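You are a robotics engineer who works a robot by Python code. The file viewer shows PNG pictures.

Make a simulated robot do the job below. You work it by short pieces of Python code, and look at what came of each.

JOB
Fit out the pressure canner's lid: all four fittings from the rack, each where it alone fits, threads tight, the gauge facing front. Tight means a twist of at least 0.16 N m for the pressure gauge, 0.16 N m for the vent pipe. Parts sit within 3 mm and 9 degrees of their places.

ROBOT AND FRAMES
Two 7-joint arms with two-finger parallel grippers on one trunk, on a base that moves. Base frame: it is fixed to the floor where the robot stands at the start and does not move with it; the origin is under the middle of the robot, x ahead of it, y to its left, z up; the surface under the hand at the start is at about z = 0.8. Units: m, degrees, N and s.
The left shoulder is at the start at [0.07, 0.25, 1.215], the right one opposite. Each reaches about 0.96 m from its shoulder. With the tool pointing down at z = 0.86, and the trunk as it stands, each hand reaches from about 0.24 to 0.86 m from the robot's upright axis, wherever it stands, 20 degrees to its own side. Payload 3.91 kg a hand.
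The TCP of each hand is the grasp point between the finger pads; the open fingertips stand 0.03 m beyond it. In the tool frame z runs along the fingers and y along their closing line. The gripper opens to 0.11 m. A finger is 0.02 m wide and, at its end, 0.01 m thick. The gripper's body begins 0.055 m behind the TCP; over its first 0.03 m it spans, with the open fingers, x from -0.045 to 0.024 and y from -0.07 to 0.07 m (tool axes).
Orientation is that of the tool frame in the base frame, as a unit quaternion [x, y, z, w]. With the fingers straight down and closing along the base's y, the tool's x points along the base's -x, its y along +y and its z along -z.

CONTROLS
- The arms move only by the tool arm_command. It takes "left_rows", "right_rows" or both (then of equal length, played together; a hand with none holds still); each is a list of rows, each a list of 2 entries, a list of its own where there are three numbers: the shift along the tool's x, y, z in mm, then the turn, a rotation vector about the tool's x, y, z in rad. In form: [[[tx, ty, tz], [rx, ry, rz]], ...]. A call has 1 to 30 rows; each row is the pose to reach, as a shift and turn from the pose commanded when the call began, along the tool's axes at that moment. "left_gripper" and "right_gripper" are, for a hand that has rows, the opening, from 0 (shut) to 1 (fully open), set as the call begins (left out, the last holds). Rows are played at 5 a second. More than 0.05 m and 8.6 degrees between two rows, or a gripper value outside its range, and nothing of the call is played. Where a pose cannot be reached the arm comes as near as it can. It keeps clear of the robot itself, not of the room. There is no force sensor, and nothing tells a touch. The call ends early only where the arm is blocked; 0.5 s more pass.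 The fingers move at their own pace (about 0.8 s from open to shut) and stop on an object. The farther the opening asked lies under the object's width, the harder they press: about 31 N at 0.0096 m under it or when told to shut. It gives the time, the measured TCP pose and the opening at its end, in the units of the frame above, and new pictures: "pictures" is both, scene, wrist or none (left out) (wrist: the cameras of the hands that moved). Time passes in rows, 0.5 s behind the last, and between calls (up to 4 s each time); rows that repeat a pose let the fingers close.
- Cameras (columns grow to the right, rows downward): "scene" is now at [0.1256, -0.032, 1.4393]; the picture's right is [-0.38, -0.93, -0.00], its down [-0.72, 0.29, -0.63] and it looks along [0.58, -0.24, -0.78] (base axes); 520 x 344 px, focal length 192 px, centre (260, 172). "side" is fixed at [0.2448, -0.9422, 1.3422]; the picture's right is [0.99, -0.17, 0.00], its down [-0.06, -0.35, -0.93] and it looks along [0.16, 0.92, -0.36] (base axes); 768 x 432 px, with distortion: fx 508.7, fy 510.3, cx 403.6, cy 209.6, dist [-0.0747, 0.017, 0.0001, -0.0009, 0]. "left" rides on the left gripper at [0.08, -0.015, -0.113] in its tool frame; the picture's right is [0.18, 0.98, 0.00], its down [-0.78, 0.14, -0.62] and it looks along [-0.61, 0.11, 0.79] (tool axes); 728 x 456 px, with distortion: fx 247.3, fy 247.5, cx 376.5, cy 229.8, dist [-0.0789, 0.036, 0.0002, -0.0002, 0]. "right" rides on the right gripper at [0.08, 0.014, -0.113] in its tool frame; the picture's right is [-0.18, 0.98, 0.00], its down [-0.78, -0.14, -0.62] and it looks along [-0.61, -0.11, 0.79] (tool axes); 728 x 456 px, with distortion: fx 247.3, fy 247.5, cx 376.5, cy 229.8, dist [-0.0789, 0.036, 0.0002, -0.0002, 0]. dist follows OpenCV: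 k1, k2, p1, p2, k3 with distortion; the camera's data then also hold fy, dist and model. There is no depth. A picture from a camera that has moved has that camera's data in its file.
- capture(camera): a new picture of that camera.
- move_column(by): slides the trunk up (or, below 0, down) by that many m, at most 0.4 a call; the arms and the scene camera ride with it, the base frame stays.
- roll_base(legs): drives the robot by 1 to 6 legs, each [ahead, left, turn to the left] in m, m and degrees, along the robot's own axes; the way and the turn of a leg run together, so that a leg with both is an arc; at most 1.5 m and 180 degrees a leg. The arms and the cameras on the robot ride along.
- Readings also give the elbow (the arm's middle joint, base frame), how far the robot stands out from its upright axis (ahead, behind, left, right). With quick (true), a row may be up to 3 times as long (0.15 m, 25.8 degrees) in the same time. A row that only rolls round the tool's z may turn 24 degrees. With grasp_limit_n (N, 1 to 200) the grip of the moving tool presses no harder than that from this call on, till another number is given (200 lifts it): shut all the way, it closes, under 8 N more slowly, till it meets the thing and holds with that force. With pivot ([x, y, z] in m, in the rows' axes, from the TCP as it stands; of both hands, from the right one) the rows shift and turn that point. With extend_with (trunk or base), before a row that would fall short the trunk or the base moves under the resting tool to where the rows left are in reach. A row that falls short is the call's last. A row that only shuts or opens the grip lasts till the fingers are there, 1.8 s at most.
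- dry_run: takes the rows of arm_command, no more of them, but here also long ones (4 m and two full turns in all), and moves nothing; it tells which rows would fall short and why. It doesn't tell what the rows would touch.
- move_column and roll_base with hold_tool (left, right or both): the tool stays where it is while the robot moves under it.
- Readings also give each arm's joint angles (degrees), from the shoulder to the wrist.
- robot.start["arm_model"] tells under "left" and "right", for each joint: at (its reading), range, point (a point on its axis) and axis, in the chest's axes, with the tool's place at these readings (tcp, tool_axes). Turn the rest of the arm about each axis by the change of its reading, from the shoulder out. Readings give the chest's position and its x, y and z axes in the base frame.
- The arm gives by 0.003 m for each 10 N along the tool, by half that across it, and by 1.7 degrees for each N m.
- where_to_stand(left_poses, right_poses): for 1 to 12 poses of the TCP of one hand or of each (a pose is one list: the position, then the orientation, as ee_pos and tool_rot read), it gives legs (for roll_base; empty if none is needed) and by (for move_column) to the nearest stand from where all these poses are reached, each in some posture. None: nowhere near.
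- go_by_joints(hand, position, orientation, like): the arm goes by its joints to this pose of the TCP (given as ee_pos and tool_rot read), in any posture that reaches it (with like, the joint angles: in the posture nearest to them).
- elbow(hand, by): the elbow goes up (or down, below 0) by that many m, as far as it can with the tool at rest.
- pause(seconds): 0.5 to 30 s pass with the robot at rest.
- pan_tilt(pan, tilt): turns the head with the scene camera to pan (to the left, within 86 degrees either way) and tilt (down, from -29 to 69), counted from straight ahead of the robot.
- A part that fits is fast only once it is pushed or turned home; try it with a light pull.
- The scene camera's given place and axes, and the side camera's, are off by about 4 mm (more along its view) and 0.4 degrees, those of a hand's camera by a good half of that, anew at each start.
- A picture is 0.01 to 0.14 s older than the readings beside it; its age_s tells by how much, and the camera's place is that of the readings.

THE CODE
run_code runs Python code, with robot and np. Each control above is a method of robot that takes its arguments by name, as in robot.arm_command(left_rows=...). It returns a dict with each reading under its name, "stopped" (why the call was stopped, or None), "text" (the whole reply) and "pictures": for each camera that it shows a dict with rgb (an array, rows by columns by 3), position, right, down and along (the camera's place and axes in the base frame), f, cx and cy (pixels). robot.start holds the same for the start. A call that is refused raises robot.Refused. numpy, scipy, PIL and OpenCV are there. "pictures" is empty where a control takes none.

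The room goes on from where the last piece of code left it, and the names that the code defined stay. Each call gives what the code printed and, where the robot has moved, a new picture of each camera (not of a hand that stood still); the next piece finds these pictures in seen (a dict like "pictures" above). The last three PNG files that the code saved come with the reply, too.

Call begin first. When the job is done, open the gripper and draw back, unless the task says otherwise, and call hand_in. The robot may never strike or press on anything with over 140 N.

Request:
begin()

```text
The code runs in /workdir/runs/start0.
time_s: 0.0
left_ee_pos: [0.4926, -0.094, 1.2696]
left_tool_rot: [0.0, 1.0, -0.001, -0.001]
left_gripper_width: 0.1102
left_joint angles: [116.1, 5.5, -84.6, 85.4, -64.5, 99.2, -96.7]
left_elbow: [0.4282, 0.2673, 1.3956]
right_ee_pos: [0.3465, -0.4566, 1.2489]
right_tool_rot: [0.001, 1.0, 0.0, 0.0]
right_gripper_width: 0.11
right_joint angles: [22.0, 100.7, 11.2, 122.1, -62.2, 111.7, -143.6]
right_elbow: [0.057, -0.641, 1.2964]
trunk travel left (down, up): [-0.65, 0.29]
robot x, y, heading: [0.0006, 0.0014, -0.2]
stands out: [0.538, 0.29, 0.33, 0.724]
chest position: [0.0037, -0.0023, 1.215]
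chest axes: [[1.0, 0.0, -0.0029], [0.0, 1.0, 0.002], [0.0029, -0.002, 1.0]]
head pan, tilt: [-22.2, 50.8]
at 0 s; pictures: scene, right, left, side
```

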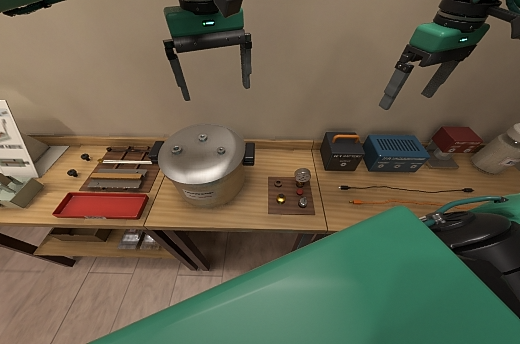

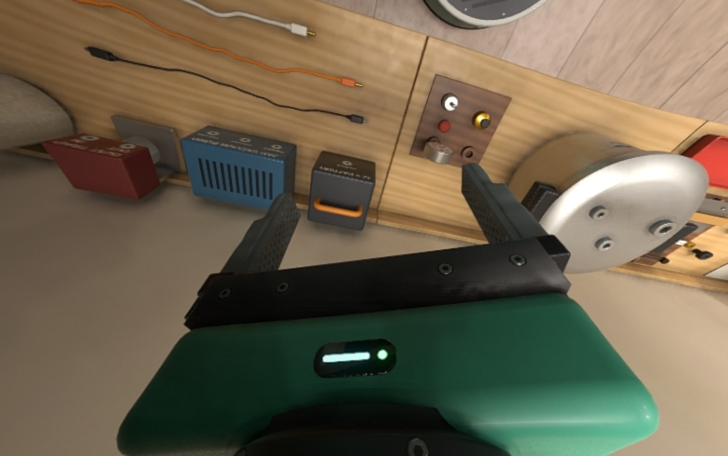

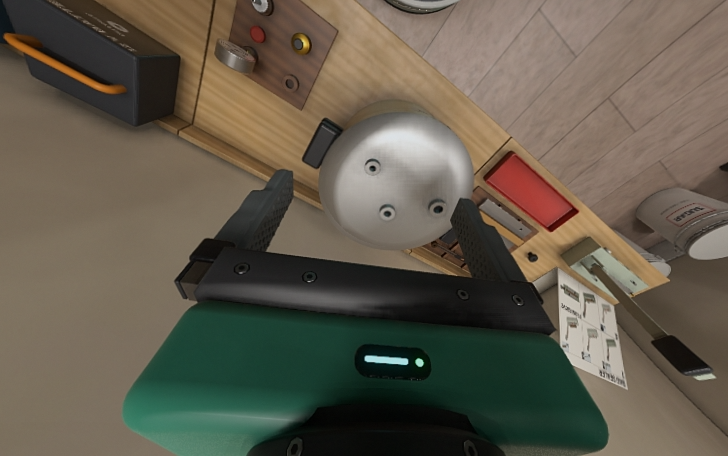

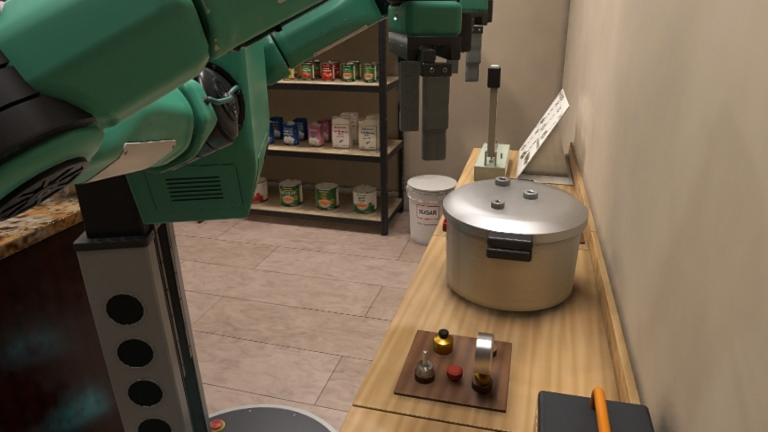

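```python
import numpy as np, cv2, json
from PIL import Image
s=robot.start
for k,v in s.items():
    if k not in('pictures','text'): print(k, v)
for k,p in s['pictures'].items():
    print(k,{a:b for a,b in p.items() if a!='rgb'}, p['rgb'].shape)
def crop(p,x0,y0,x1,y1,sc,name):
    im=Image.fromarray(p['rgb'] if isinstance(p,dict) else p).crop((x0,y0,x1,y1)); im=im.resize((int((x1-x0)*sc),int((y1-y0)*sc)),Image.BICUBIC); im.save(name)
crop(s['pictures']['side'],380,300,540,420,6,'a.png')
crop(s['pictures']['scene'],140,110,340,230,5,'b.png')
crop(s['pictures']['side'],430,160,600,320,5,'c.png')
```

```text
stopped None
time_s 0.0
left_ee_pos [0.4926, -0.094, 1.2696]
left_tool_rot [0.0, 1.0, -0.001, -0.001]
left_gripper_width 0.1102
left_joint angles [116.1, 5.5, -84.6, 85.4, -64.5, 99.2, -96.7]
left_elbow [0.4282, 0.2673, 1.3956]
right_ee_pos [0.3465, -0.4566, 1.2489]
right_tool_rot [0.001, 1.0, 0.0, 0.0]
right_gripper_width 0.11
right_joint angles [22.0, 100.7, 11.2, 122.1, -62.2, 111.7, -143.6]
right_elbow [0.057, -0.641, 1.2964]
trunk travel left (down, up) [-0.65, 0.29]
robot x, y, heading [0.0006, 0.0014, -0.2]
stands out [0.538, 0.29, 0.33, 0.724]
chest position [0.0037, -0.0023, 1.215]
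chest axes [[1.0, 0.0, -0.0029], [0.0, 1.0, 0.002], [0.0029, -0.002, 1.0]]
head pan, tilt [-22.2, 50.8]
arm_model {'left': {'at': [116.13, 5.48, -84.57, 85.45, -64.48, 99.2, -96.66], 'range': [[-66.0, 170.0], [-23.0, 147.0], [-147.0, 147.0], [2.0, 144.0], [-164.0, 164.0], [-115.0, 115.0], [-172.0, 172.0]], 'point': [[0.0665, 0.1768, 0.0002], [0.0665, 0.2524, 0.0], [0.1735, 0.264, 0.0529], [0.4243, 0.2712, 0.1789], [0.4555, 0.1586, 0.2069], [0.4842, -0.0879, 0.248], [0.4845, -0.0881, 0.193]], 'axis': [[0.0, -1.0, 0.002], [-0.443, 0.0018, 0.8965], [-0.8924, -0.0963, -0.4408], [0.4491, -0.096, -0.8883], [-0.114, 0.9799, -0.1635], [0.9932, 0.1163, 0.0046], [-0.005, 0.0031, 1.0]], 'slides': [False, False, False, False, False, False, False], 'tcp': [0.4851, -0.0885, 0.058], 'tool_axes': [[-1.0, -0.0004, -0.005], [-0.0004, 1.0, -0.0031], [0.005, -0.0031, -1.0]]}, 'right': {'at': [22.0, 100.7, 11.24, 122.08, -62.2, 111.69, -143.56], 'range': [[-66.0, 170.0], [-23.0, 147.0], [-147.0, 147.0], [2.0, 144.0], [-164.0, 164.0], [-115.0, 115.0], [-172.0, 172.0]], 'point': [[0.0665, -0.172, 0.0009], [0.0665, -0.2476, 0.001], [0.058, -0.3654, 0.0219], [0.0552, -0.6397, 0.0815], [0.1511, -0.5905, 0.1343], [0.3387, -0.4512, 0.2277], [0.339, -0.4514, 0.1727]], 'axis': [[0.0, -1.0, 0.002], [-0.9261, -0.0007, -0.3772], [-0.0701, -0.9823, 0.1739], [-0.5441, 0.1838, 0.8186], [0.7456, 0.5533, 0.3713], [-0.5941, 0.8044, -0.0057], [0.0049, -0.0034, -1.0]], 'slides': [False, False, False, False, False, False, False], 'tcp': [0.3397, -0.4519, 0.0377], 'tool_axes': [[-1.0, -0.0002, -0.0049], [-0.0002, 1.0, -0.0034], [0.0049, -0.0034, -1.0]]}}
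scene {'position': array([ 0.1256, -0.032 ,  1.4393]), 'right': array([-3.772e-01, -9.261e-01, -8.000e-04]), 'down': array([-0.7195,  0.2936, -0.6293]), 'along': array([ 0.5831, -0.2369, -0.7771]), 'f': 192.2, 'cx': 260.0, 'cy': 172.0, 'age_s': 0.036} (344, 520, 3)
right {'position': array([ 0.2664, -0.4423,  1.3604]), 'right': array([ 1.758e-01,  9.844e-01, -8.000e-04]), 'down': array([ 0.7776, -0.1383,  0.6134]), 'along': array([ 0.6037, -0.1084, -0.7898]), 'f': 247.3, 'cx': 376.5, 'cy': 229.8, 'fy': 247.5, 'dist': array([-0.0789,  0.036 ,  0.0002, -0.0002,  0.    ]), 'model': 'radial', 'age_s': 0.024} (456, 728, 3)
left {'position': array([ 0.4128, -0.1068,  1.3822]), 'right': array([-0.1786,  0.9839,  0.0021]), 'down': array([0.7765, 0.1396, 0.6144]), 'along': array([ 0.6043,  0.1114, -0.789 ]), 'f': 247.3, 'cx': 376.5, 'cy': 229.8, 'fy': 247.5, 'dist': array([-0.0789,  0.036 ,  0.0002, -0.0002,  0.    ]), 'model': 'radial', 'age_s': 0.02} (456, 728, 3)
side {'position': array([ 0.2448, -0.9422,  1.3422]), 'right': array([ 0.9855, -0.1698,  0.    ]), 'down': array([-0.0611, -0.3543, -0.9331]), 'along': array([ 0.1585,  0.9196, -0.3595]), 'f': 508.7, 'cx': 403.6, 'cy': 209.6, 'fy': 510.3, 'dist': array([-0.0747,  0.017 ,  0.0001, -0.0009,  0.    ]), 'model': 'radial', 'age_s': 0.04} (432, 768, 3)
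at 0 s; pictures: a.png, b.png, c.png
```

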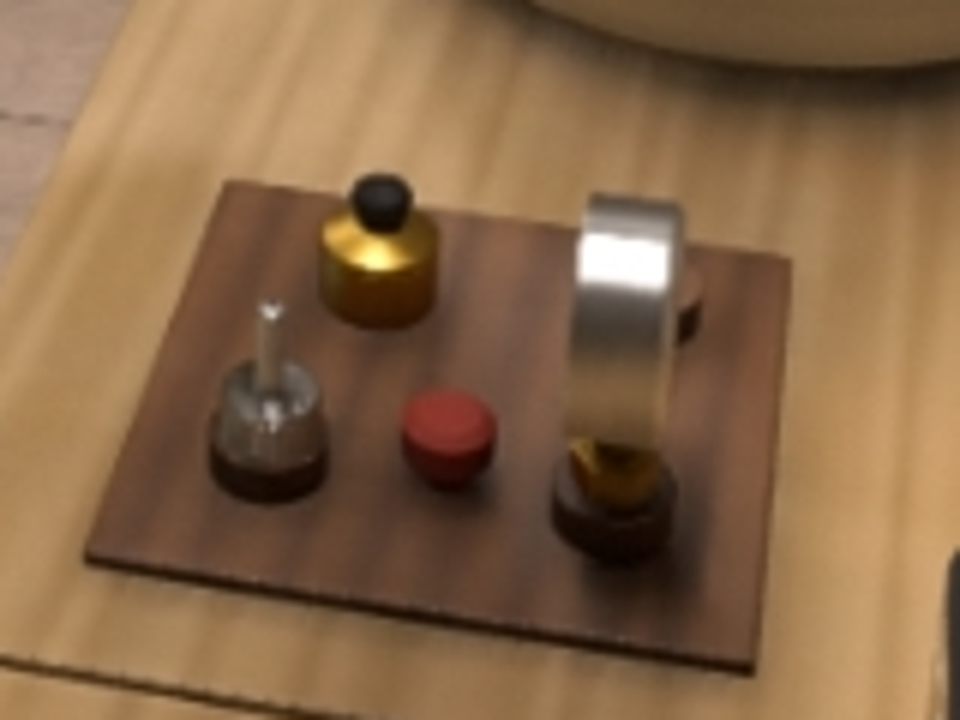

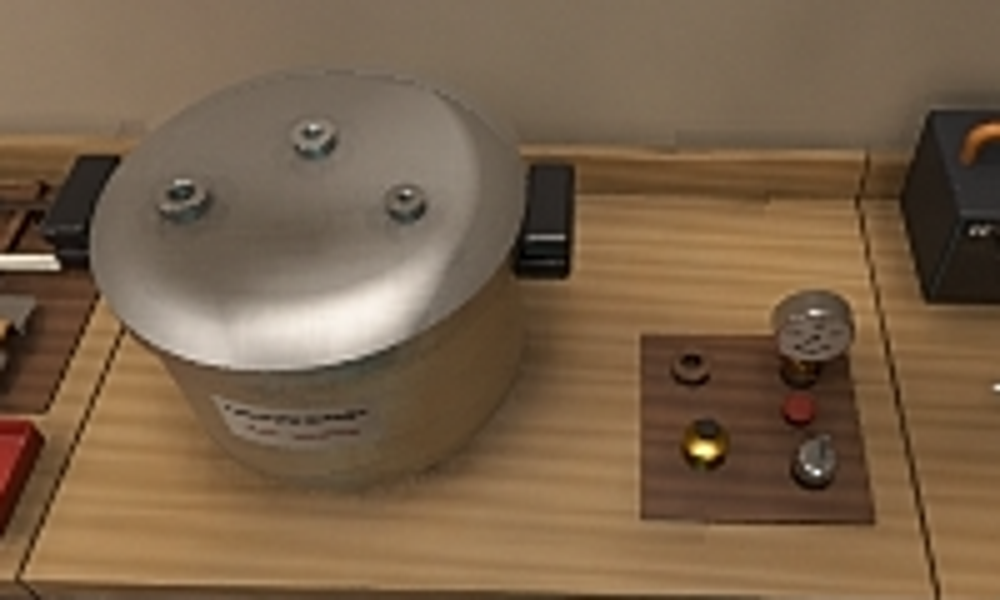

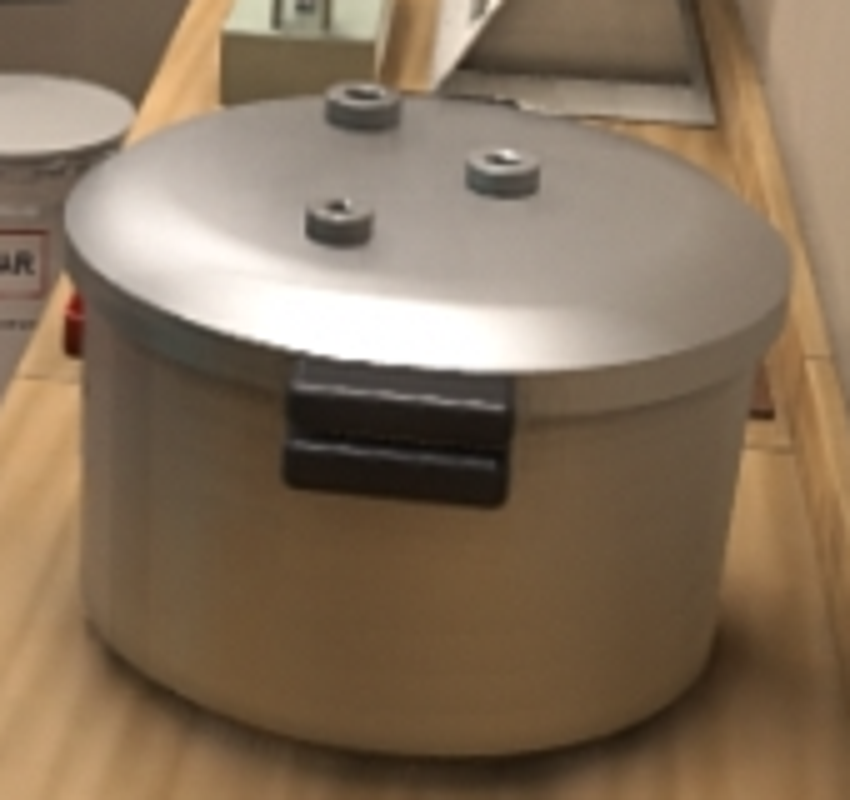

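```python
from scipy.spatial.transform import Rotation as Rot
np.set_printoptions(precision=4,suppress=True,linewidth=160)
def Kd(p):
    K=np.array([[p['f'],0,p['cx']],[0,p.get('fy',p['f']),p['cy']],[0,0,1.]])
    d=np.array(p.get('dist',np.zeros(5)),float)
    return K,d
def Rc(p):
    M=np.array([p['right'],p['down'],p['along']],float).T
    U,S,Vt=np.linalg.svd(M); return U@Vt
def ray(p,u,v):
    K,d=Kd(p)
    xy=cv2.undistortPointsIter(np.array([[[u,v]]],float),K,d,None,None,(cv2.TERM_CRITERIA_COUNT|cv2.TERM_CRITERIA_EPS,50,1e-9))[0,0]
    r=Rc(p)@np.array([xy[0],xy[1],1]); return np.array(p['position'],float),r/np.linalg.norm(r)
def proj(p,P):
    K,d=Kd(p); P=np.atleast_2d(np.array(P,float))
    Q=(P-np.array(p['position']))@Rc(p)
    uv=cv2.projectPoints(Q,np.zeros(3),np.zeros(3),K,d)[0][:,0]
    return uv if len(uv)>1 else uv[0]
def onz(p,u,v,z):
    o,r=ray(p,u,v); return o+r*(z-o[2])/r[2]
def tri(obs):
    A=np.zeros((3,3));b=np.zeros(3)
    for p,u,v in obs:
        o,r=ray(p,u,v);M=np.eye(3)-np.outer(r,r);A+=M;b+=M@o
    X=np.linalg.solve(A,b)
    return X,[np.round(proj(p,X)-[u,v],1).tolist() for p,u,v in obs]
P0=s['pictures']
sc,sd,L,Rr=P0['scene'],P0['side'],P0['left'],P0['right']
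print('portL',tri([(sc,176.5,148.5),(sd,502.5,179),(L,437,207),(Rr,662,228)]))
print('portM',tri([(sc,202.5,136.5),(sd,530.5,192),(L,387.5,212.5),(Rr,604,244)]))
print('portR',tri([(sc,221.3,149.5),(sd,498,202),(L,372.5,167),(Rr,599,213)]))
print('weight',tri([(sc,281.3,196),(sd,443.6,331.5),(L,298,45),(Rr,485,123)]))
print('plug',tri([(sc,299.7,191),(sd,455,370.3),(L,258,34),(Rr,444,126)]))
print('rackcorner',tri([(sc,268.3,214),(sd,417.5,330.3),(L,339,30),(Rr,512,97)]))
print('rackcorner',tri([(sc,268,177),(sd,512,343),(L,302,110),(Rr,478,167)]))
print('rackcorner',tri([(sc,314.6,214),(sd,394.5,392.5),(Rr,436,74)]))
crop(L,200,0,500,260,4,'a.png'); crop(Rr,390,60,720,280,4,'b.png')
```

```text
portL (array([0.6305, 0.0441, 1.0094]), [[1.5, 1.3], [0.2, 1.4], [-0.0, 1.1], [5.2, 2.2]])
portM (array([ 0.6583, -0.0427,  1.0078]), [[1.0, 1.5], [0.4, 1.6], [-0.9, 0.6], [4.5, 2.5]])
portR (array([ 0.5749, -0.0845,  1.0079]), [[0.7, 1.3], [0.4, 1.2], [-0.9, -0.0], [3.6, 2.5]])
weight (array([ 0.4359, -0.2442,  0.8434]), [[0.8, 0.8], [1.4, 1.2], [-0.4, -1.8], [2.4, 2.0]])
plug (array([ 0.4348, -0.3229,  0.8262]), [[0.9, 1.7], [1.3, 0.8], [-2.0, -0.6], [2.7, 2.3]])
rackcorner (array([ 0.4033, -0.1794,  0.807 ]), [[0.7, 1.2], [0.8, 0.6], [-0.9, -0.7], [2.0, 2.0]])
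rackcorner (array([ 0.5554, -0.2441,  0.807 ]), [[0.4, 1.4], [-1.4, 0.1], [-0.0, -0.9], [0.0, 4.2]])
rackcorner (array([ 0.3377, -0.3344,  0.8087]), [[1.6, 1.6], [1.4, -0.1], [1.7, 2.7]])
at 0 s; pictures: a.png, b.png
```

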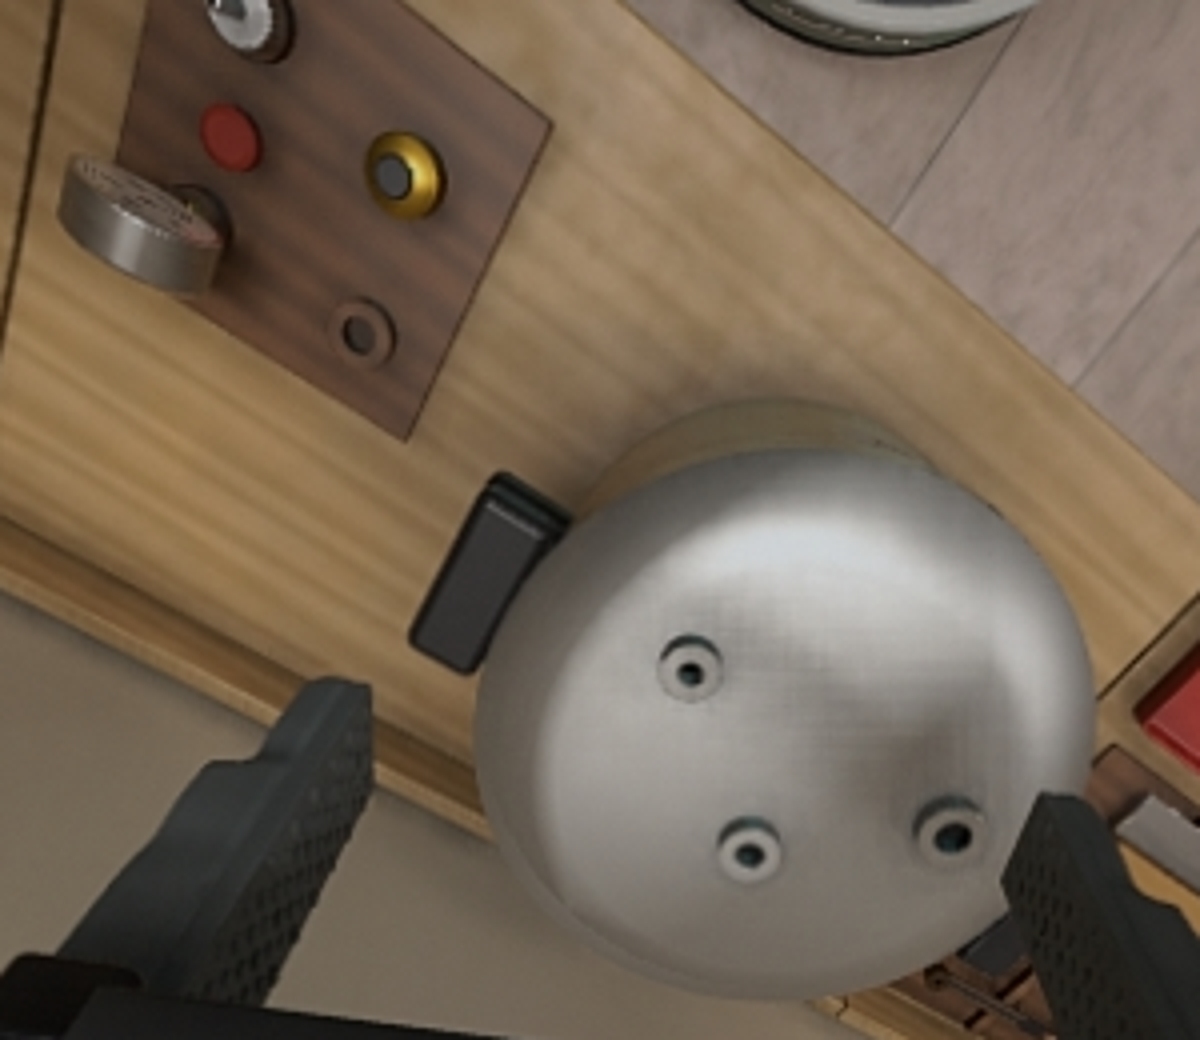

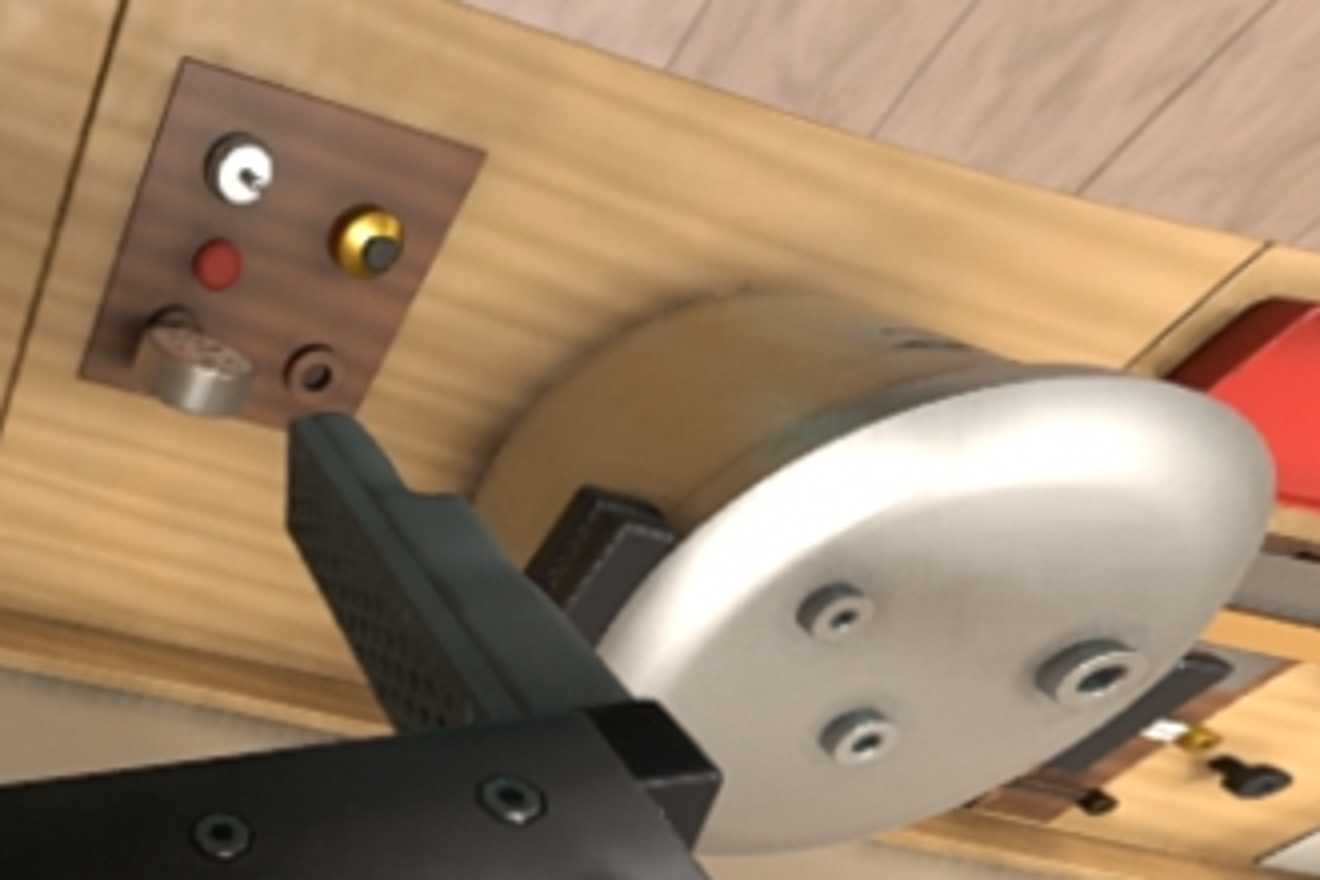

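```python
R0=Rot.from_quat([0,1,0,0])
BH=-23.0
U=np.array([np.cos(np.radians(BH)),np.sin(np.radians(BH)),0]); V=np.array([-U[1],U[0],0]); Z=np.array([0,0,1.])
def RY(y): return Rot.from_euler('z',y,degrees=True)*R0
cmd={h:[np.array(s[h+'_ee_pos'],float),Rot.from_quat(s[h+'_tool_rot'])] for h in('left','right')}
last=dict(s); LOG=[]
def yaw_of(R):
    x=R.apply([-1,0,0]); y=R.apply([0,1,0]); return np.degrees(np.arctan2(x[1]-y[0],x[0]+y[1]))
def meas(h,r=None):
    r=r or last; return np.array(r[h+'_ee_pos'],float),Rot.from_quat(r[h+'_tool_rot'])
def rep(h,r=None):
    r=r or last; p,R=meas(h,r); cp,cR=cmd[h]
    print(h,'t',r['time_s'],'pos',p,'yaw %.2f'%yaw_of(R),'err mm',np.round((p-cp)*1000,1),'rot',np.round(np.degrees((R*cR.inv()).as_rotvec()),2),'w',r[h+'_gripper_width'],'J',r[h+'_joint angles'],'stop',r['stopped'])
def rows_for(h,poses):
    p0,Rr0=cmd[h]; rows=[]
    for p,R in poses:
        rows.append([(Rr0.inv().apply(p-p0)*1000).tolist(),(Rr0.inv()*R).as_rotvec().tolist()])
    return rows
def interp(p0,Ra,p1,Rb,step=0.03,astep=7.0,nmin=1):
    dv=(Ra.inv()*Rb).as_rotvec()
    n=int(max(nmin,np.ceil(np.linalg.norm(p1-p0)/step),np.ceil(np.degrees(np.linalg.norm(dv))/astep)))
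    return [(p0+(p1-p0)*i/n,Ra*Rot.from_rotvec(dv*i/n)) for i in range(1,n+1)]
def play(h,poses,grip=None,pics='none',**kw):
    global last
    for i in range(0,len(poses),30):
        ch=poses[i:i+30]; a={h+'_rows':rows_for(h,ch)}
        if grip is not None: a[h+'_gripper']=float(grip)
        if i+30>=len(poses) and pics!='none': a['pictures']=pics
        r=robot.arm_command(**a,**kw); last=r
        if r['stopped']:
            print('STOPPED',r['stopped']); print(r['text']); cmd[h]=list(meas(h,r)); raise RuntimeError('stopped')
        cmd[h]=[ch[-1][0].copy(),ch[-1][1]]
    return r
def go(h,p=None,R=None,step=0.03,astep=7.0,grip=None,pics='none',hold=0,quiet=False,**kw):
    p=cmd[h][0] if p is None else np.array(p,float)
    R=cmd[h][1] if R is None else (RY(R) if np.isscalar(R) else R)
    ps=interp(*cmd[h],p,R,step,astep); ps+= [ps[-1]]*hold
    r=play(h,ps,grip,pics,**kw)
    if not quiet: rep(h)
    return r
def dry(h,p,R):
    R=RY(R) if np.isscalar(R) else R
    ps=interp(*cmd[h],np.array(p,float),R,0.05,15)
    return robot.dry_run(**{h+'_rows':rows_for(h,ps)})['text']
def cap(c):
    r=robot.capture(camera=c); p=r['pictures'][c]
    if c in('left','right'):
        rr=r if (c+'_ee_pos') in r else last
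        p['ee']=meas(c,rr)
    return p
print(dry('left',[0.64,-0.02,1.10],BH))
print(dry('right',[0.44,-0.34,0.97],BH))
r=robot.capture(camera='left'); print(r.keys()); print(r['text'])
```

```text
every row is in reach
every row is in reach
dict_keys(['stopped', 'text', 'taken', 'pictures'])
taken
at 0 s; pictures: scene, side
```

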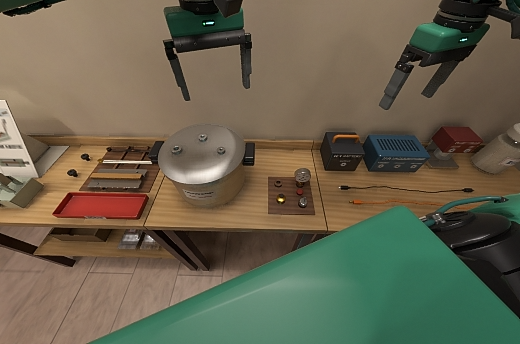

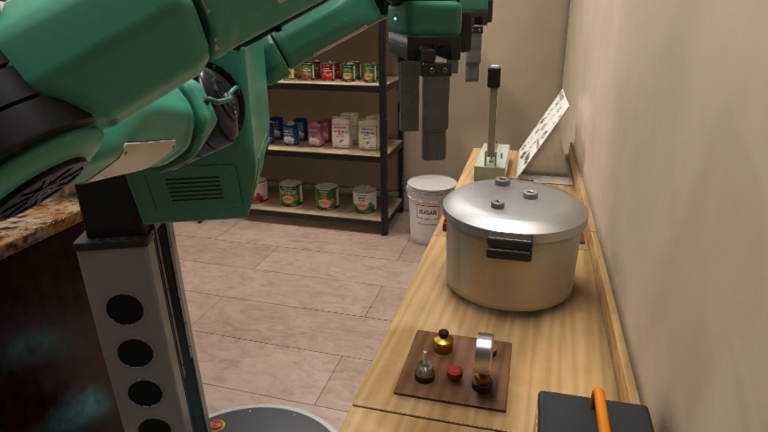

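```python
for uv,z in (((280,148),0.8),((280,140),0.83),((280,231),0.8)):
    X=onz(sc,*uv,z); print(X, X@U, X@V)
for X in ([0.6305,0.0441,1.0094],[0.6583,-0.0427,1.0078],[0.5749,-0.0845,1.0079]): print(np.dot(X,U),np.dot(X,V))
go('left',[0.60,-0.02,1.12],BH)
go('right',[0.42,-0.34,1.00],BH)
```

```text
[ 0.7055 -0.3705  0.8   ] 0.794160357936529 -0.06538196369970851
[ 0.7269 -0.3782  0.83  ] 0.8169428124137404 -0.06413915761186935
[ 0.3384 -0.1922  0.8   ] 0.38655053571658365 -0.04466850743066193
0.5631470673353867 0.2869502405497397
0.6226525642142335 0.2179127446420697
0.5622150206071517 0.14684866565175228
left t 2.6 pos [ 0.5984 -0.018   1.1213] yaw -22.84 err mm [-1.6  2.   1.3] rot [ 0.09 -0.14  0.16] w 0.1102 J [101.8, 13.8, -91.7, 84.5, -78.9, 92.2, -132.2] stop None
right t 5.6 pos [ 0.4193 -0.339   0.9995] yaw -22.84 err mm [-0.7  1.  -0.5] rot [0.29 0.29 0.16] w 0.11 J [-35.2, 123.4, 18.9, 130.9, -81.2, 57.1, -103.2] stop None
at 6 s; pictures: scene, right, left, side
```

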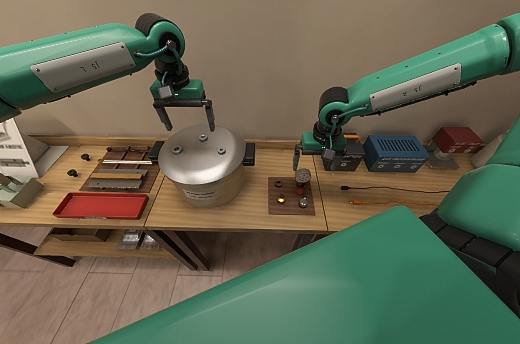

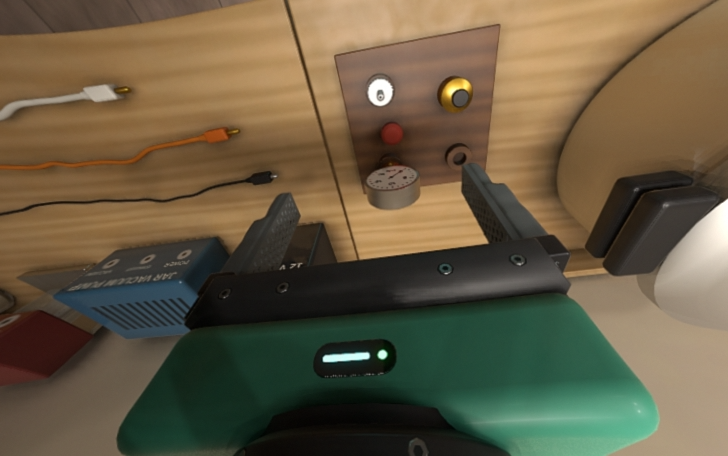

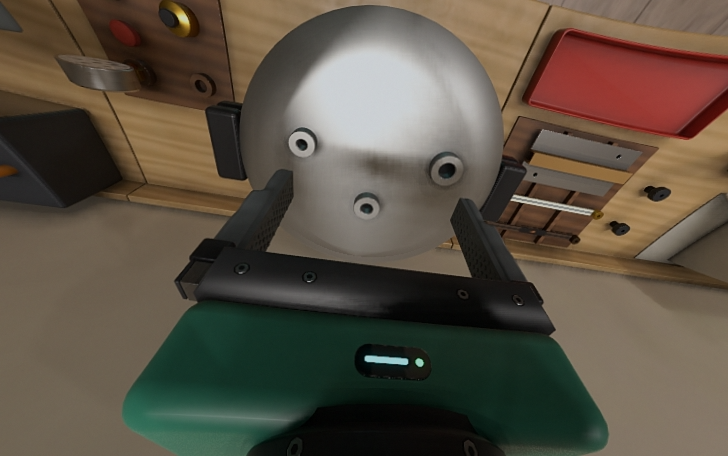

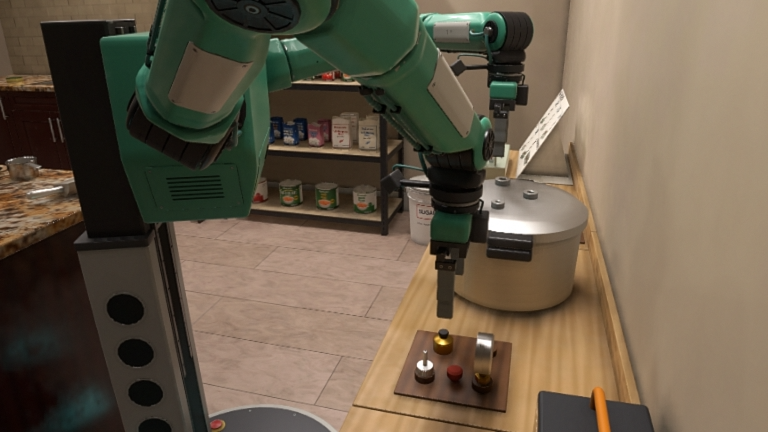

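```python
L1=cap('left'); R1=cap('right')
crop(L1,270,110,480,240,6,'a.png'); crop(R1,330,40,510,220,6,'b.png')
print({a:b for a,b in R1.items() if a!='rgb'}); print(last['text'])
```

```text
{'position': array([ 0.3505, -0.2944,  1.1142]), 'right': array([0.5457, 0.838 , 0.0034]), 'down': array([ 0.6627, -0.434 ,  0.6102]), 'along': array([ 0.5129, -0.3307, -0.7922]), 'f': 247.3, 'cx': 376.5, 'cy': 229.8, 'fy': 247.5, 'dist': array([-0.0789,  0.036 ,  0.0002, -0.0002,  0.    ]), 'model': 'radial', 'age_s': 0.023, 'ee': (array([ 0.4193, -0.339 ,  0.9995]), Rotation.from_matrix(array([[-0.9215,  0.3882, -0.0051],
                            [ 0.3882,  0.9216,  0.0051],
                            [ 0.0067,  0.0027, -1.    ]])))}
time_s: 5.6
left_ee_pos: [0.5985, -0.0179, 1.1211]
left_tool_rot: [0.198, 0.98, 0.001, 0.001]
left_gripper_width: 0.1102
left_joint angles: [101.8, 13.8, -91.7, 84.7, -78.9, 92.1, -132.0]
left_elbow: [0.4541, 0.3249, 1.2955]
right_ee_pos: [0.4193, -0.339, 0.9995]
right_tool_rot: [0.198, 0.98, 0.002, -0.003]
right_gripper_width: 0.11
right_joint angles: [-35.2, 123.4, 18.9, 130.9, -81.2, 57.1, -103.2]
right_elbow: [0.212, -0.5809, 1.3917]
right joints allow a turn about the tool's z of: [280.0, -70.0]
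trunk travel left (down, up): [-0.65, 0.29]
robot x, y, heading: [0.0006, 0.0014, -0.2]
stands out: [0.649, 0.29, 0.392, 0.669]
chest position: [0.0043, -0.0014, 1.2154]
chest axes: [[1.0, 0.0001, -0.0038], [-0.0001, 1.0, 0.0013], [0.0038, -0.0013, 1.0]]
head pan, tilt: [-22.2, 50.8]
at 6 s; pictures: a.png, b.png
```

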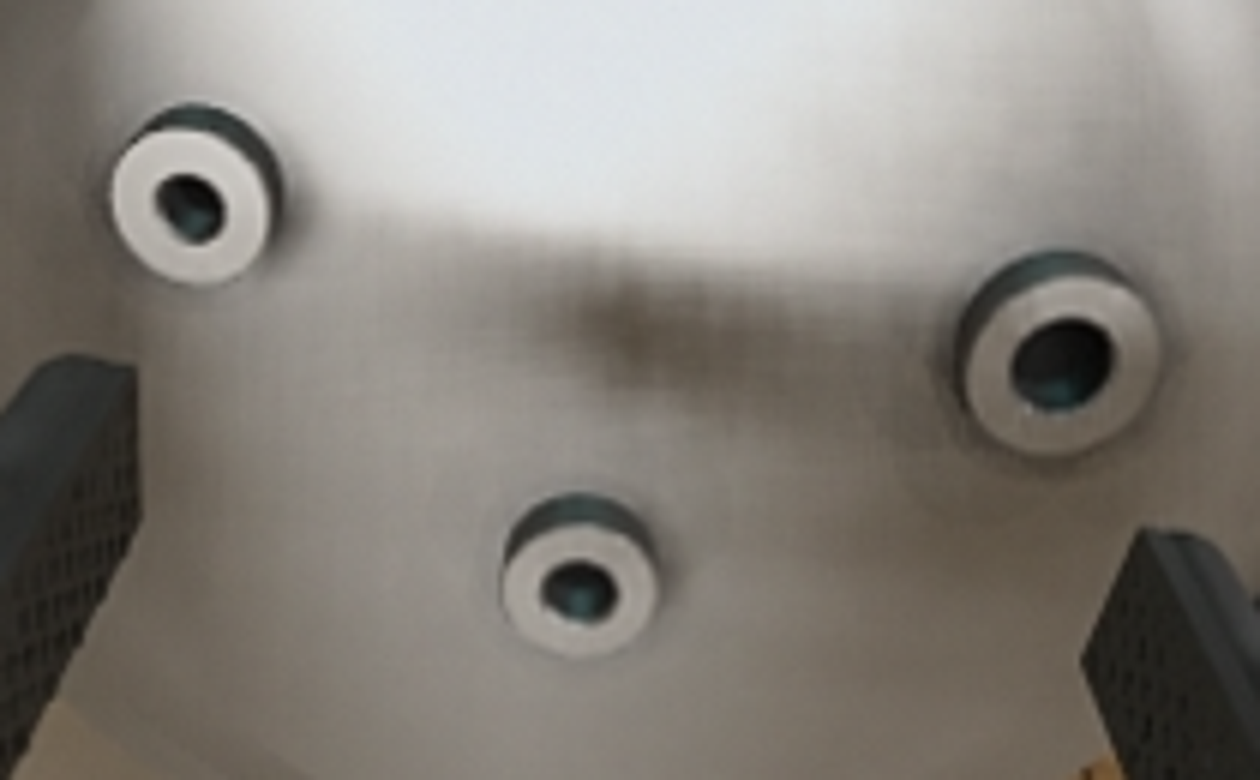

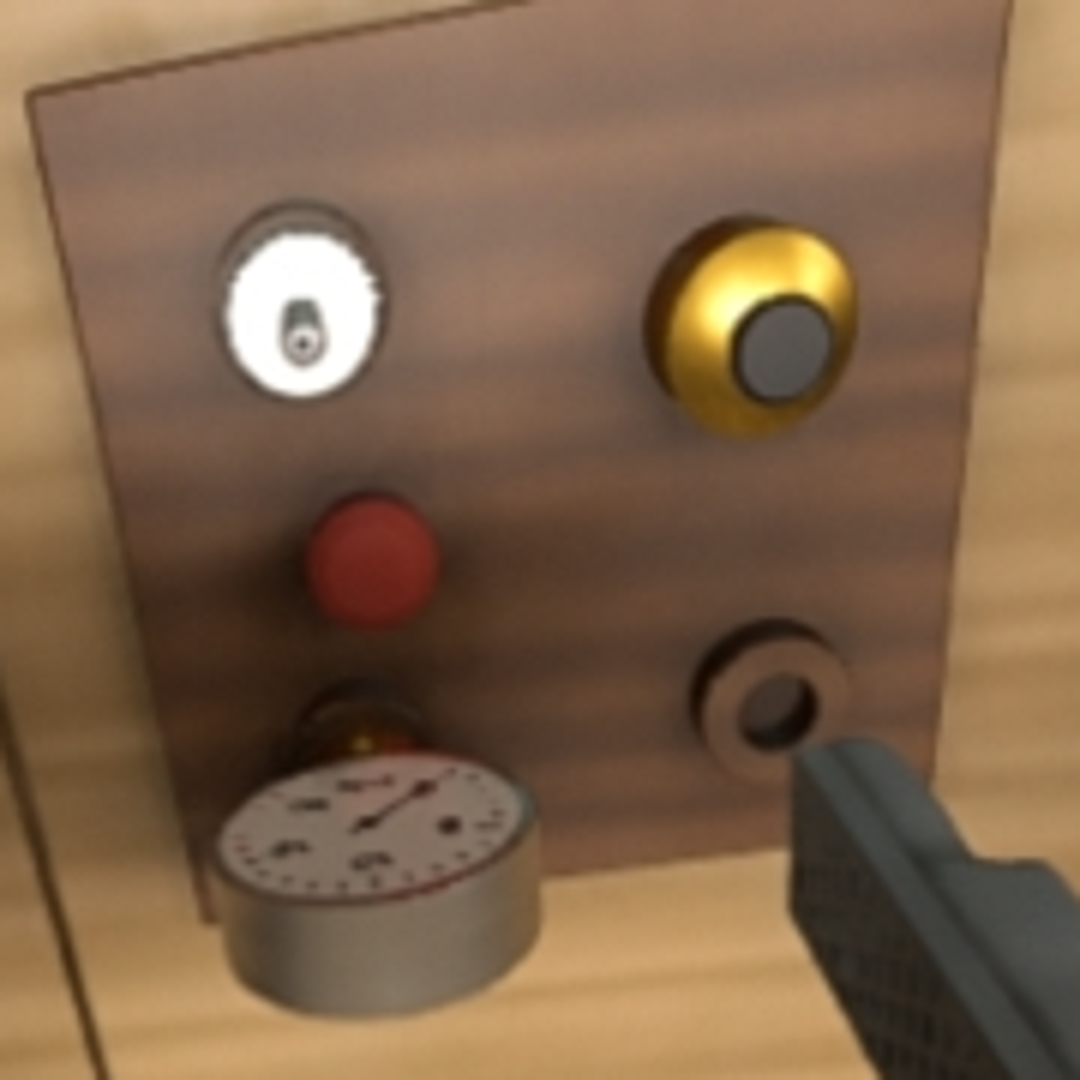

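```python
LV=[L1]
for p,y in (([0.63,-0.03,1.08],-50),([0.63,-0.01,1.08],15),([0.62,0.02,1.08],70),([0.59,0.0,1.09],125)):
    go('left',p,y,astep=8,hold=2)
    robot.pause(seconds=0.5)
    last=robot.pause(seconds=0.5)
    LV.append(cap('left'))
rep('left')
Image.fromarray(np.vstack([np.hstack([LV[1]['rgb'],LV[2]['rgb']]),np.hstack([LV[3]['rgb'],LV[4]['rgb']])])).save('a.png')
```

```text
left t 7.0 pos [ 0.6286 -0.0277  1.0799] yaw -49.90 err mm [-1.4  2.3 -0.1] rot [0.2  0.16 0.1 ] w 0.1102 J [97.4, 11.0, -92.2, 78.3, -82.8, 90.8, -162.7] stop None
left t 10.3 pos [ 0.6294 -0.0086  1.0815] yaw 15.17 err mm [-0.6  1.4  1.5] rot [0.23 0.03 0.17] w 0.1102 J [99.4, 13.6, -95.1, 80.4, -80.7, 88.8, -98.4] stop None
left t 13.3 pos [0.6204 0.022  1.0798] yaw 70.21 err mm [ 0.4  2.  -0.2] rot [ 0.38 -0.15  0.21] w 0.1102 J [102.0, 17.9, -98.2, 85.5, -78.6, 86.6, -43.3] stop None
left t 16.2 pos [0.5895 0.0031 1.0923] yaw 124.82 err mm [-0.5  3.1  2.3] rot [ 0.31  0.1  -0.18] w 0.1102 J [105.5, 16.5, -100.6, 89.5, -75.2, 84.4, 15.7] stop None
left t 17.2 pos [0.5895 0.0032 1.0924] yaw 124.72 err mm [-0.5  3.2  2.4] rot [ 0.31  0.1  -0.28] w 0.1102 J [105.5, 16.5, -100.6, 89.5, -75.2, 84.4, 15.6] stop None
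at 17 s; pictures: scene, left, side, a.png
```

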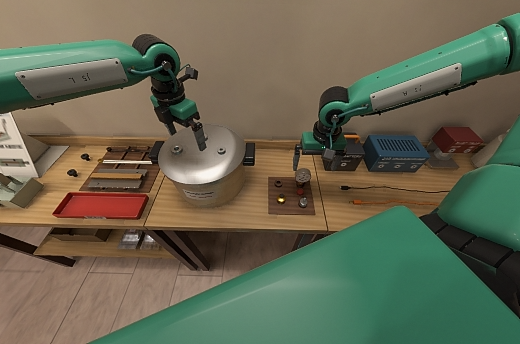

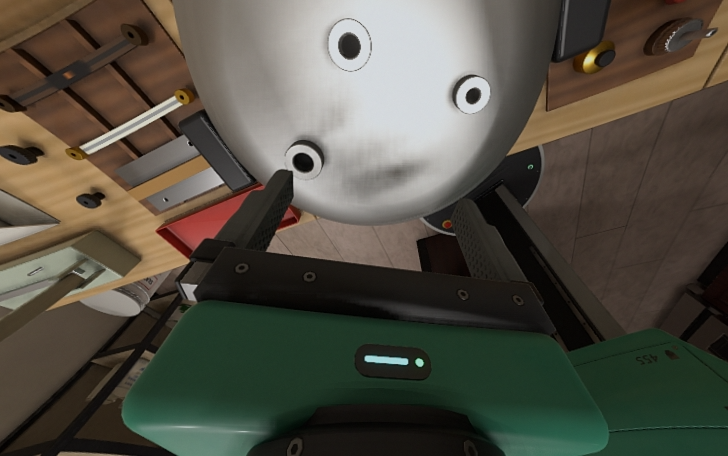

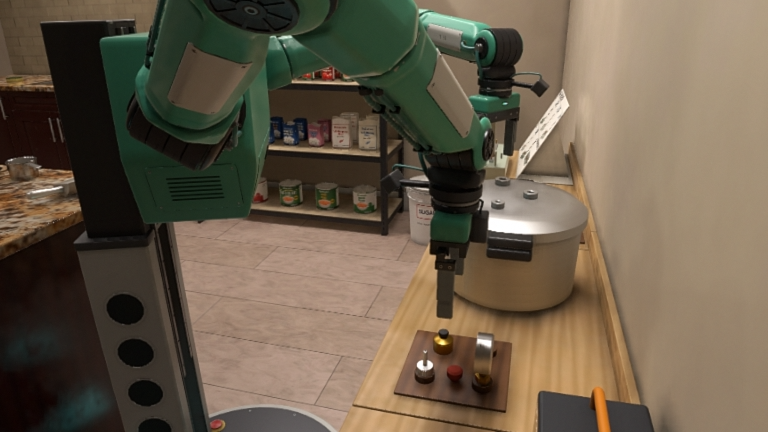

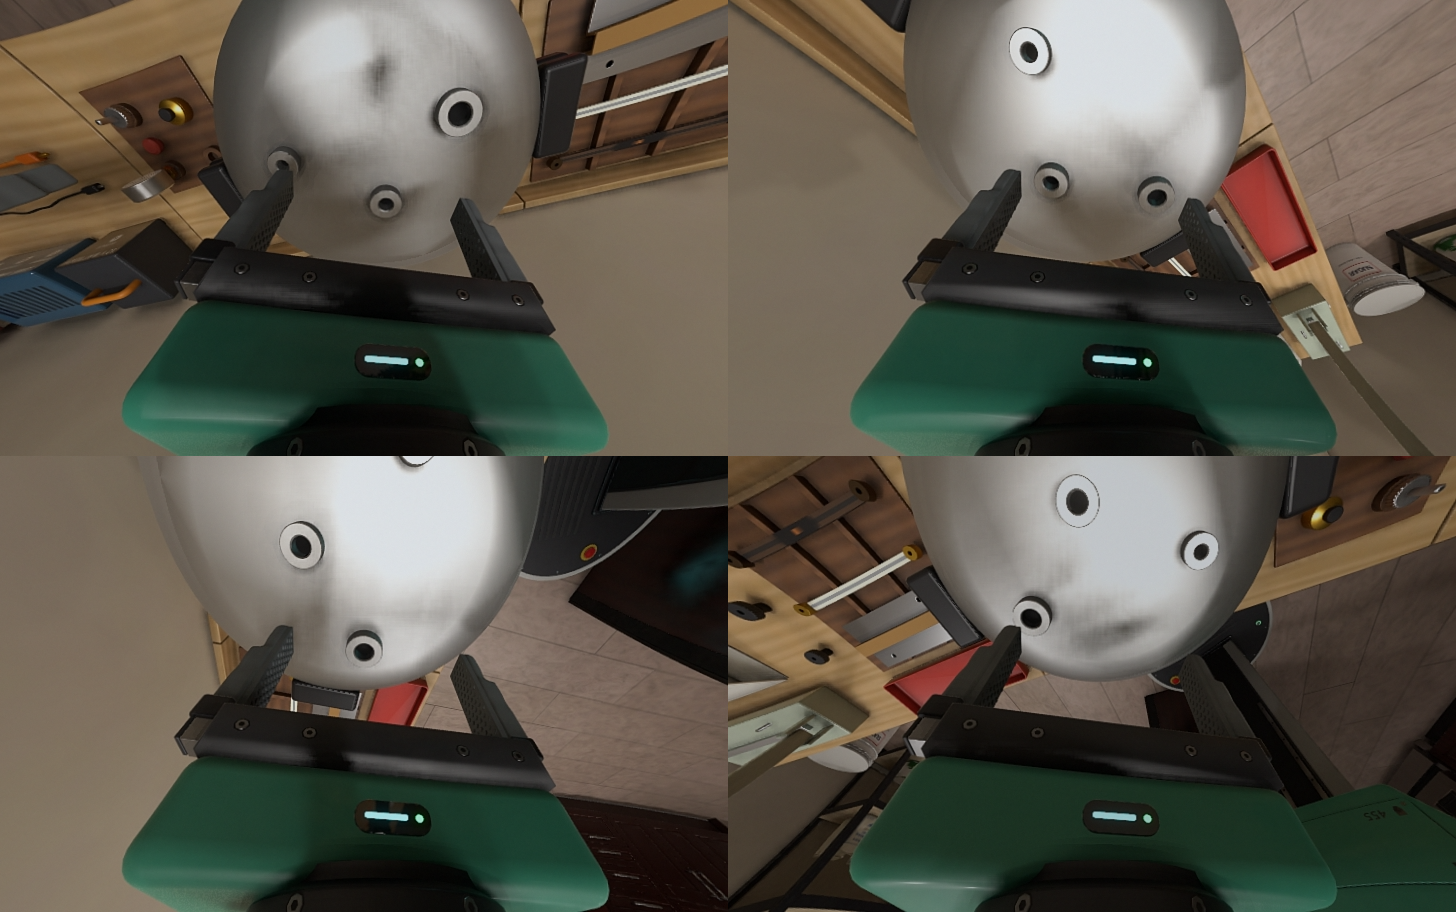

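```python
from scipy.ndimage import map_coordinates, gaussian_filter1d
from scipy.optimize import least_squares
def samp(p,P,ch=None):
    uv=proj(p,P.reshape(-1,3)); im=p['rgb'].astype(float)
    if ch is None: 
        return np.stack([map_coordinates(im[...,c],[uv[:,1],uv[:,0]],order=3,mode='nearest') for c in range(3)],-1).reshape(P.shape[:-1]+(3,))
    g=im@np.array(ch,float)
    return map_coordinates(g,[uv[:,1],uv[:,0]],order=3,mode='nearest').reshape(P.shape[:-1])
def rect(p,C,half=0.025,n=300,a=None,b=None):
    a=-V if a is None else a; b=-U if b is None else b
    t=np.linspace(-half,half,n); P=np.array(C)+t[None,:,None]*a+t[:,None,None]*b
    return np.clip(samp(p,P),0,255).astype(np.uint8)
def fitcirc(p,C,r0,sign=1,w=0.003,ch=(1/3,1/3,1/3),it=3,angs=None):
    C=np.array(C,float); th=np.radians(np.arange(0,360,6)) if angs is None else np.radians(angs); D=np.stack([np.cos(th),np.sin(th),0*th],1); r=r0
    for k in range(it):
        ww=w if k==0 else min(w,0.0018)
        rs=np.arange(max(r-ww,0.0003),r+ww,0.00005)
        g=samp(p,C+D[:,None,:]*rs[None,:,None],ch)
        dg=gaussian_filter1d(g,4,axis=1,order=1); dg=np.abs(dg) if sign==0 else dg*sign
        i=dg.argmax(1); pts=C[:2]+D[:,:2]*rs[i][:,None]
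        f=lambda x:np.linalg.norm(pts-x[:2],axis=1)-x[2]
        o=least_squares(f,[C[0],C[1],r],loss='cauchy',f_scale=0.0002,x_scale=1e-3); C[:2]=o.x[:2]; r=o.x[2]
    return C,r,np.median(np.abs(f(o.x)))
PORT={'L':np.array([0.6305,0.0441,1.008]),'M':np.array([0.6583,-0.0427,1.008]),'R':np.array([0.5749,-0.0845,1.008])}
PR={'L':0.008,'M':0.0065,'R':0.0052}
guess=[{'R':(301.5,144.5),'M':(366.5,208.5),'L':(447,171)},{'M':(385.5,204),'L':(460,113)},{'R':(301,52),'M':(323,183),'L':(429,197)},{'M':(301,90),'L':(364,195)},{'M':(349,45),'R':(473,95),'L':(303,162)}]
obsL=[];tiles=[]
for i,p in enumerate(LV):
    for k,uv in guess[i].items():
        C,r,e=fitcirc(p,onz(p,*uv,1.008),PR[k])
        print(i,k,C,'d %.2f e %.2f'%(r*2000,e*1000)); obsL.append((p,k,proj(p,C)))
        tiles.append(rect(p,C,0.02,240))
while len(tiles)%5: tiles.append(tiles[0]*0)
Image.fromarray(np.vstack([np.hstack(tiles[i:i+5]) for i in range(0,len(tiles),5)])).save('a.png')
def corr(p,x):
    q=dict(p); M=Rc(p); q['position']=np.array(p['position'])+M@x[:3]; M2=M@Rot.from_rotvec(x[3:6]).as_matrix()
    q['right'],q['down'],q['along']=M2.T; return q
def bundle(obs,init):
    keys=list(init)
    def f(x):
        res=[(proj(corr(p,x),x[6+3*keys.index(k):9+3*keys.index(k)])-uv)/0.4 for p,k,uv in obs]
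        return np.concatenate(res+[x[:3]/0.003,x[3:6]/np.radians(0.3)])
    o=least_squares(f,np.concatenate([np.zeros(6)]+[init[k] for k in keys]),x_scale=1e-3)
    cov=np.linalg.inv(o.jac.T@o.jac); sd_=np.sqrt(np.diag(cov))
    print('cam mm',o.x[:3]*1000,'+-',sd_[:3]*1000,'deg',np.degrees(o.x[3:6]),'rms px',np.sqrt(np.mean((o.fun[:-6]*0.4)**2)))
    out={k:o.x[6+3*i:9+3*i] for i,k in enumerate(keys)}
    for i,k in enumerate(keys): print(k,out[k],'+-',sd_[6+3*i:9+3*i]*1000)
    return o.x[:6],out,o.fun[:-6].reshape(-1,2)*0.4
xL,PL,res=bundle(obsL,PORT); print(res.T)
```

```text
0 R [ 0.5791 -0.0848  1.008 ] d 10.95 e 0.10
0 M [ 0.6611 -0.0435  1.008 ] d 14.10 e 0.10
0 L [0.635 0.045 1.008] d 16.67 e 0.10
1 M [ 0.6623 -0.0423  1.008 ] d 13.15 e 0.15
1 L [0.6373 0.0457 1.008 ] d 18.27 e 0.10
2 R [ 0.5798 -0.0829  1.008 ] d 11.21 e 0.05
2 M [ 0.6611 -0.0415  1.008 ] d 13.12 e 0.10
2 L [0.6353 0.0464 1.008 ] d 16.82 e 0.14
3 M [ 0.6614 -0.0392  1.008 ] d 14.65 e 0.05
3 L [0.6355 0.0492 1.008 ] d 18.00 e 0.10
4 M [ 0.6598 -0.0404  1.008 ] d 14.80 e 0.10
4 R [ 0.5769 -0.0819  1.008 ] d 11.07 e 0.10
4 L [0.6341 0.0484 1.008 ] d 18.02 e 0.10
cam mm [-2.0349 -4.2029 -3.841 ] +- [0.7806 1.9537 2.4122] deg [-0.1114  0.5657  0.077 ] rms px 0.4844594855831539
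L [0.6365 0.0503 0.997 ] +- [0.5366 0.7989 4.1694]
M [ 0.6642 -0.0432  0.996 ] +- [0.7873 0.5318 4.2585]
R [ 0.5768 -0.0875  0.9977] +- [0.5223 0.9247 4.0873]
[[-0.4325  0.6554  1.0355 -0.3113 -0.9147  0.1505 -0.0725 -0.391   0.1091 -0.3213  0.3135  0.0403  0.3134]
 [-0.218  -0.0698  0.2269 -0.4736 -0.745   0.276   0.8664  1.0346 -0.2855 -0.3117 -0.1544 -0.0242 -0.0462]]
at 17 s; pictures: a.png
```

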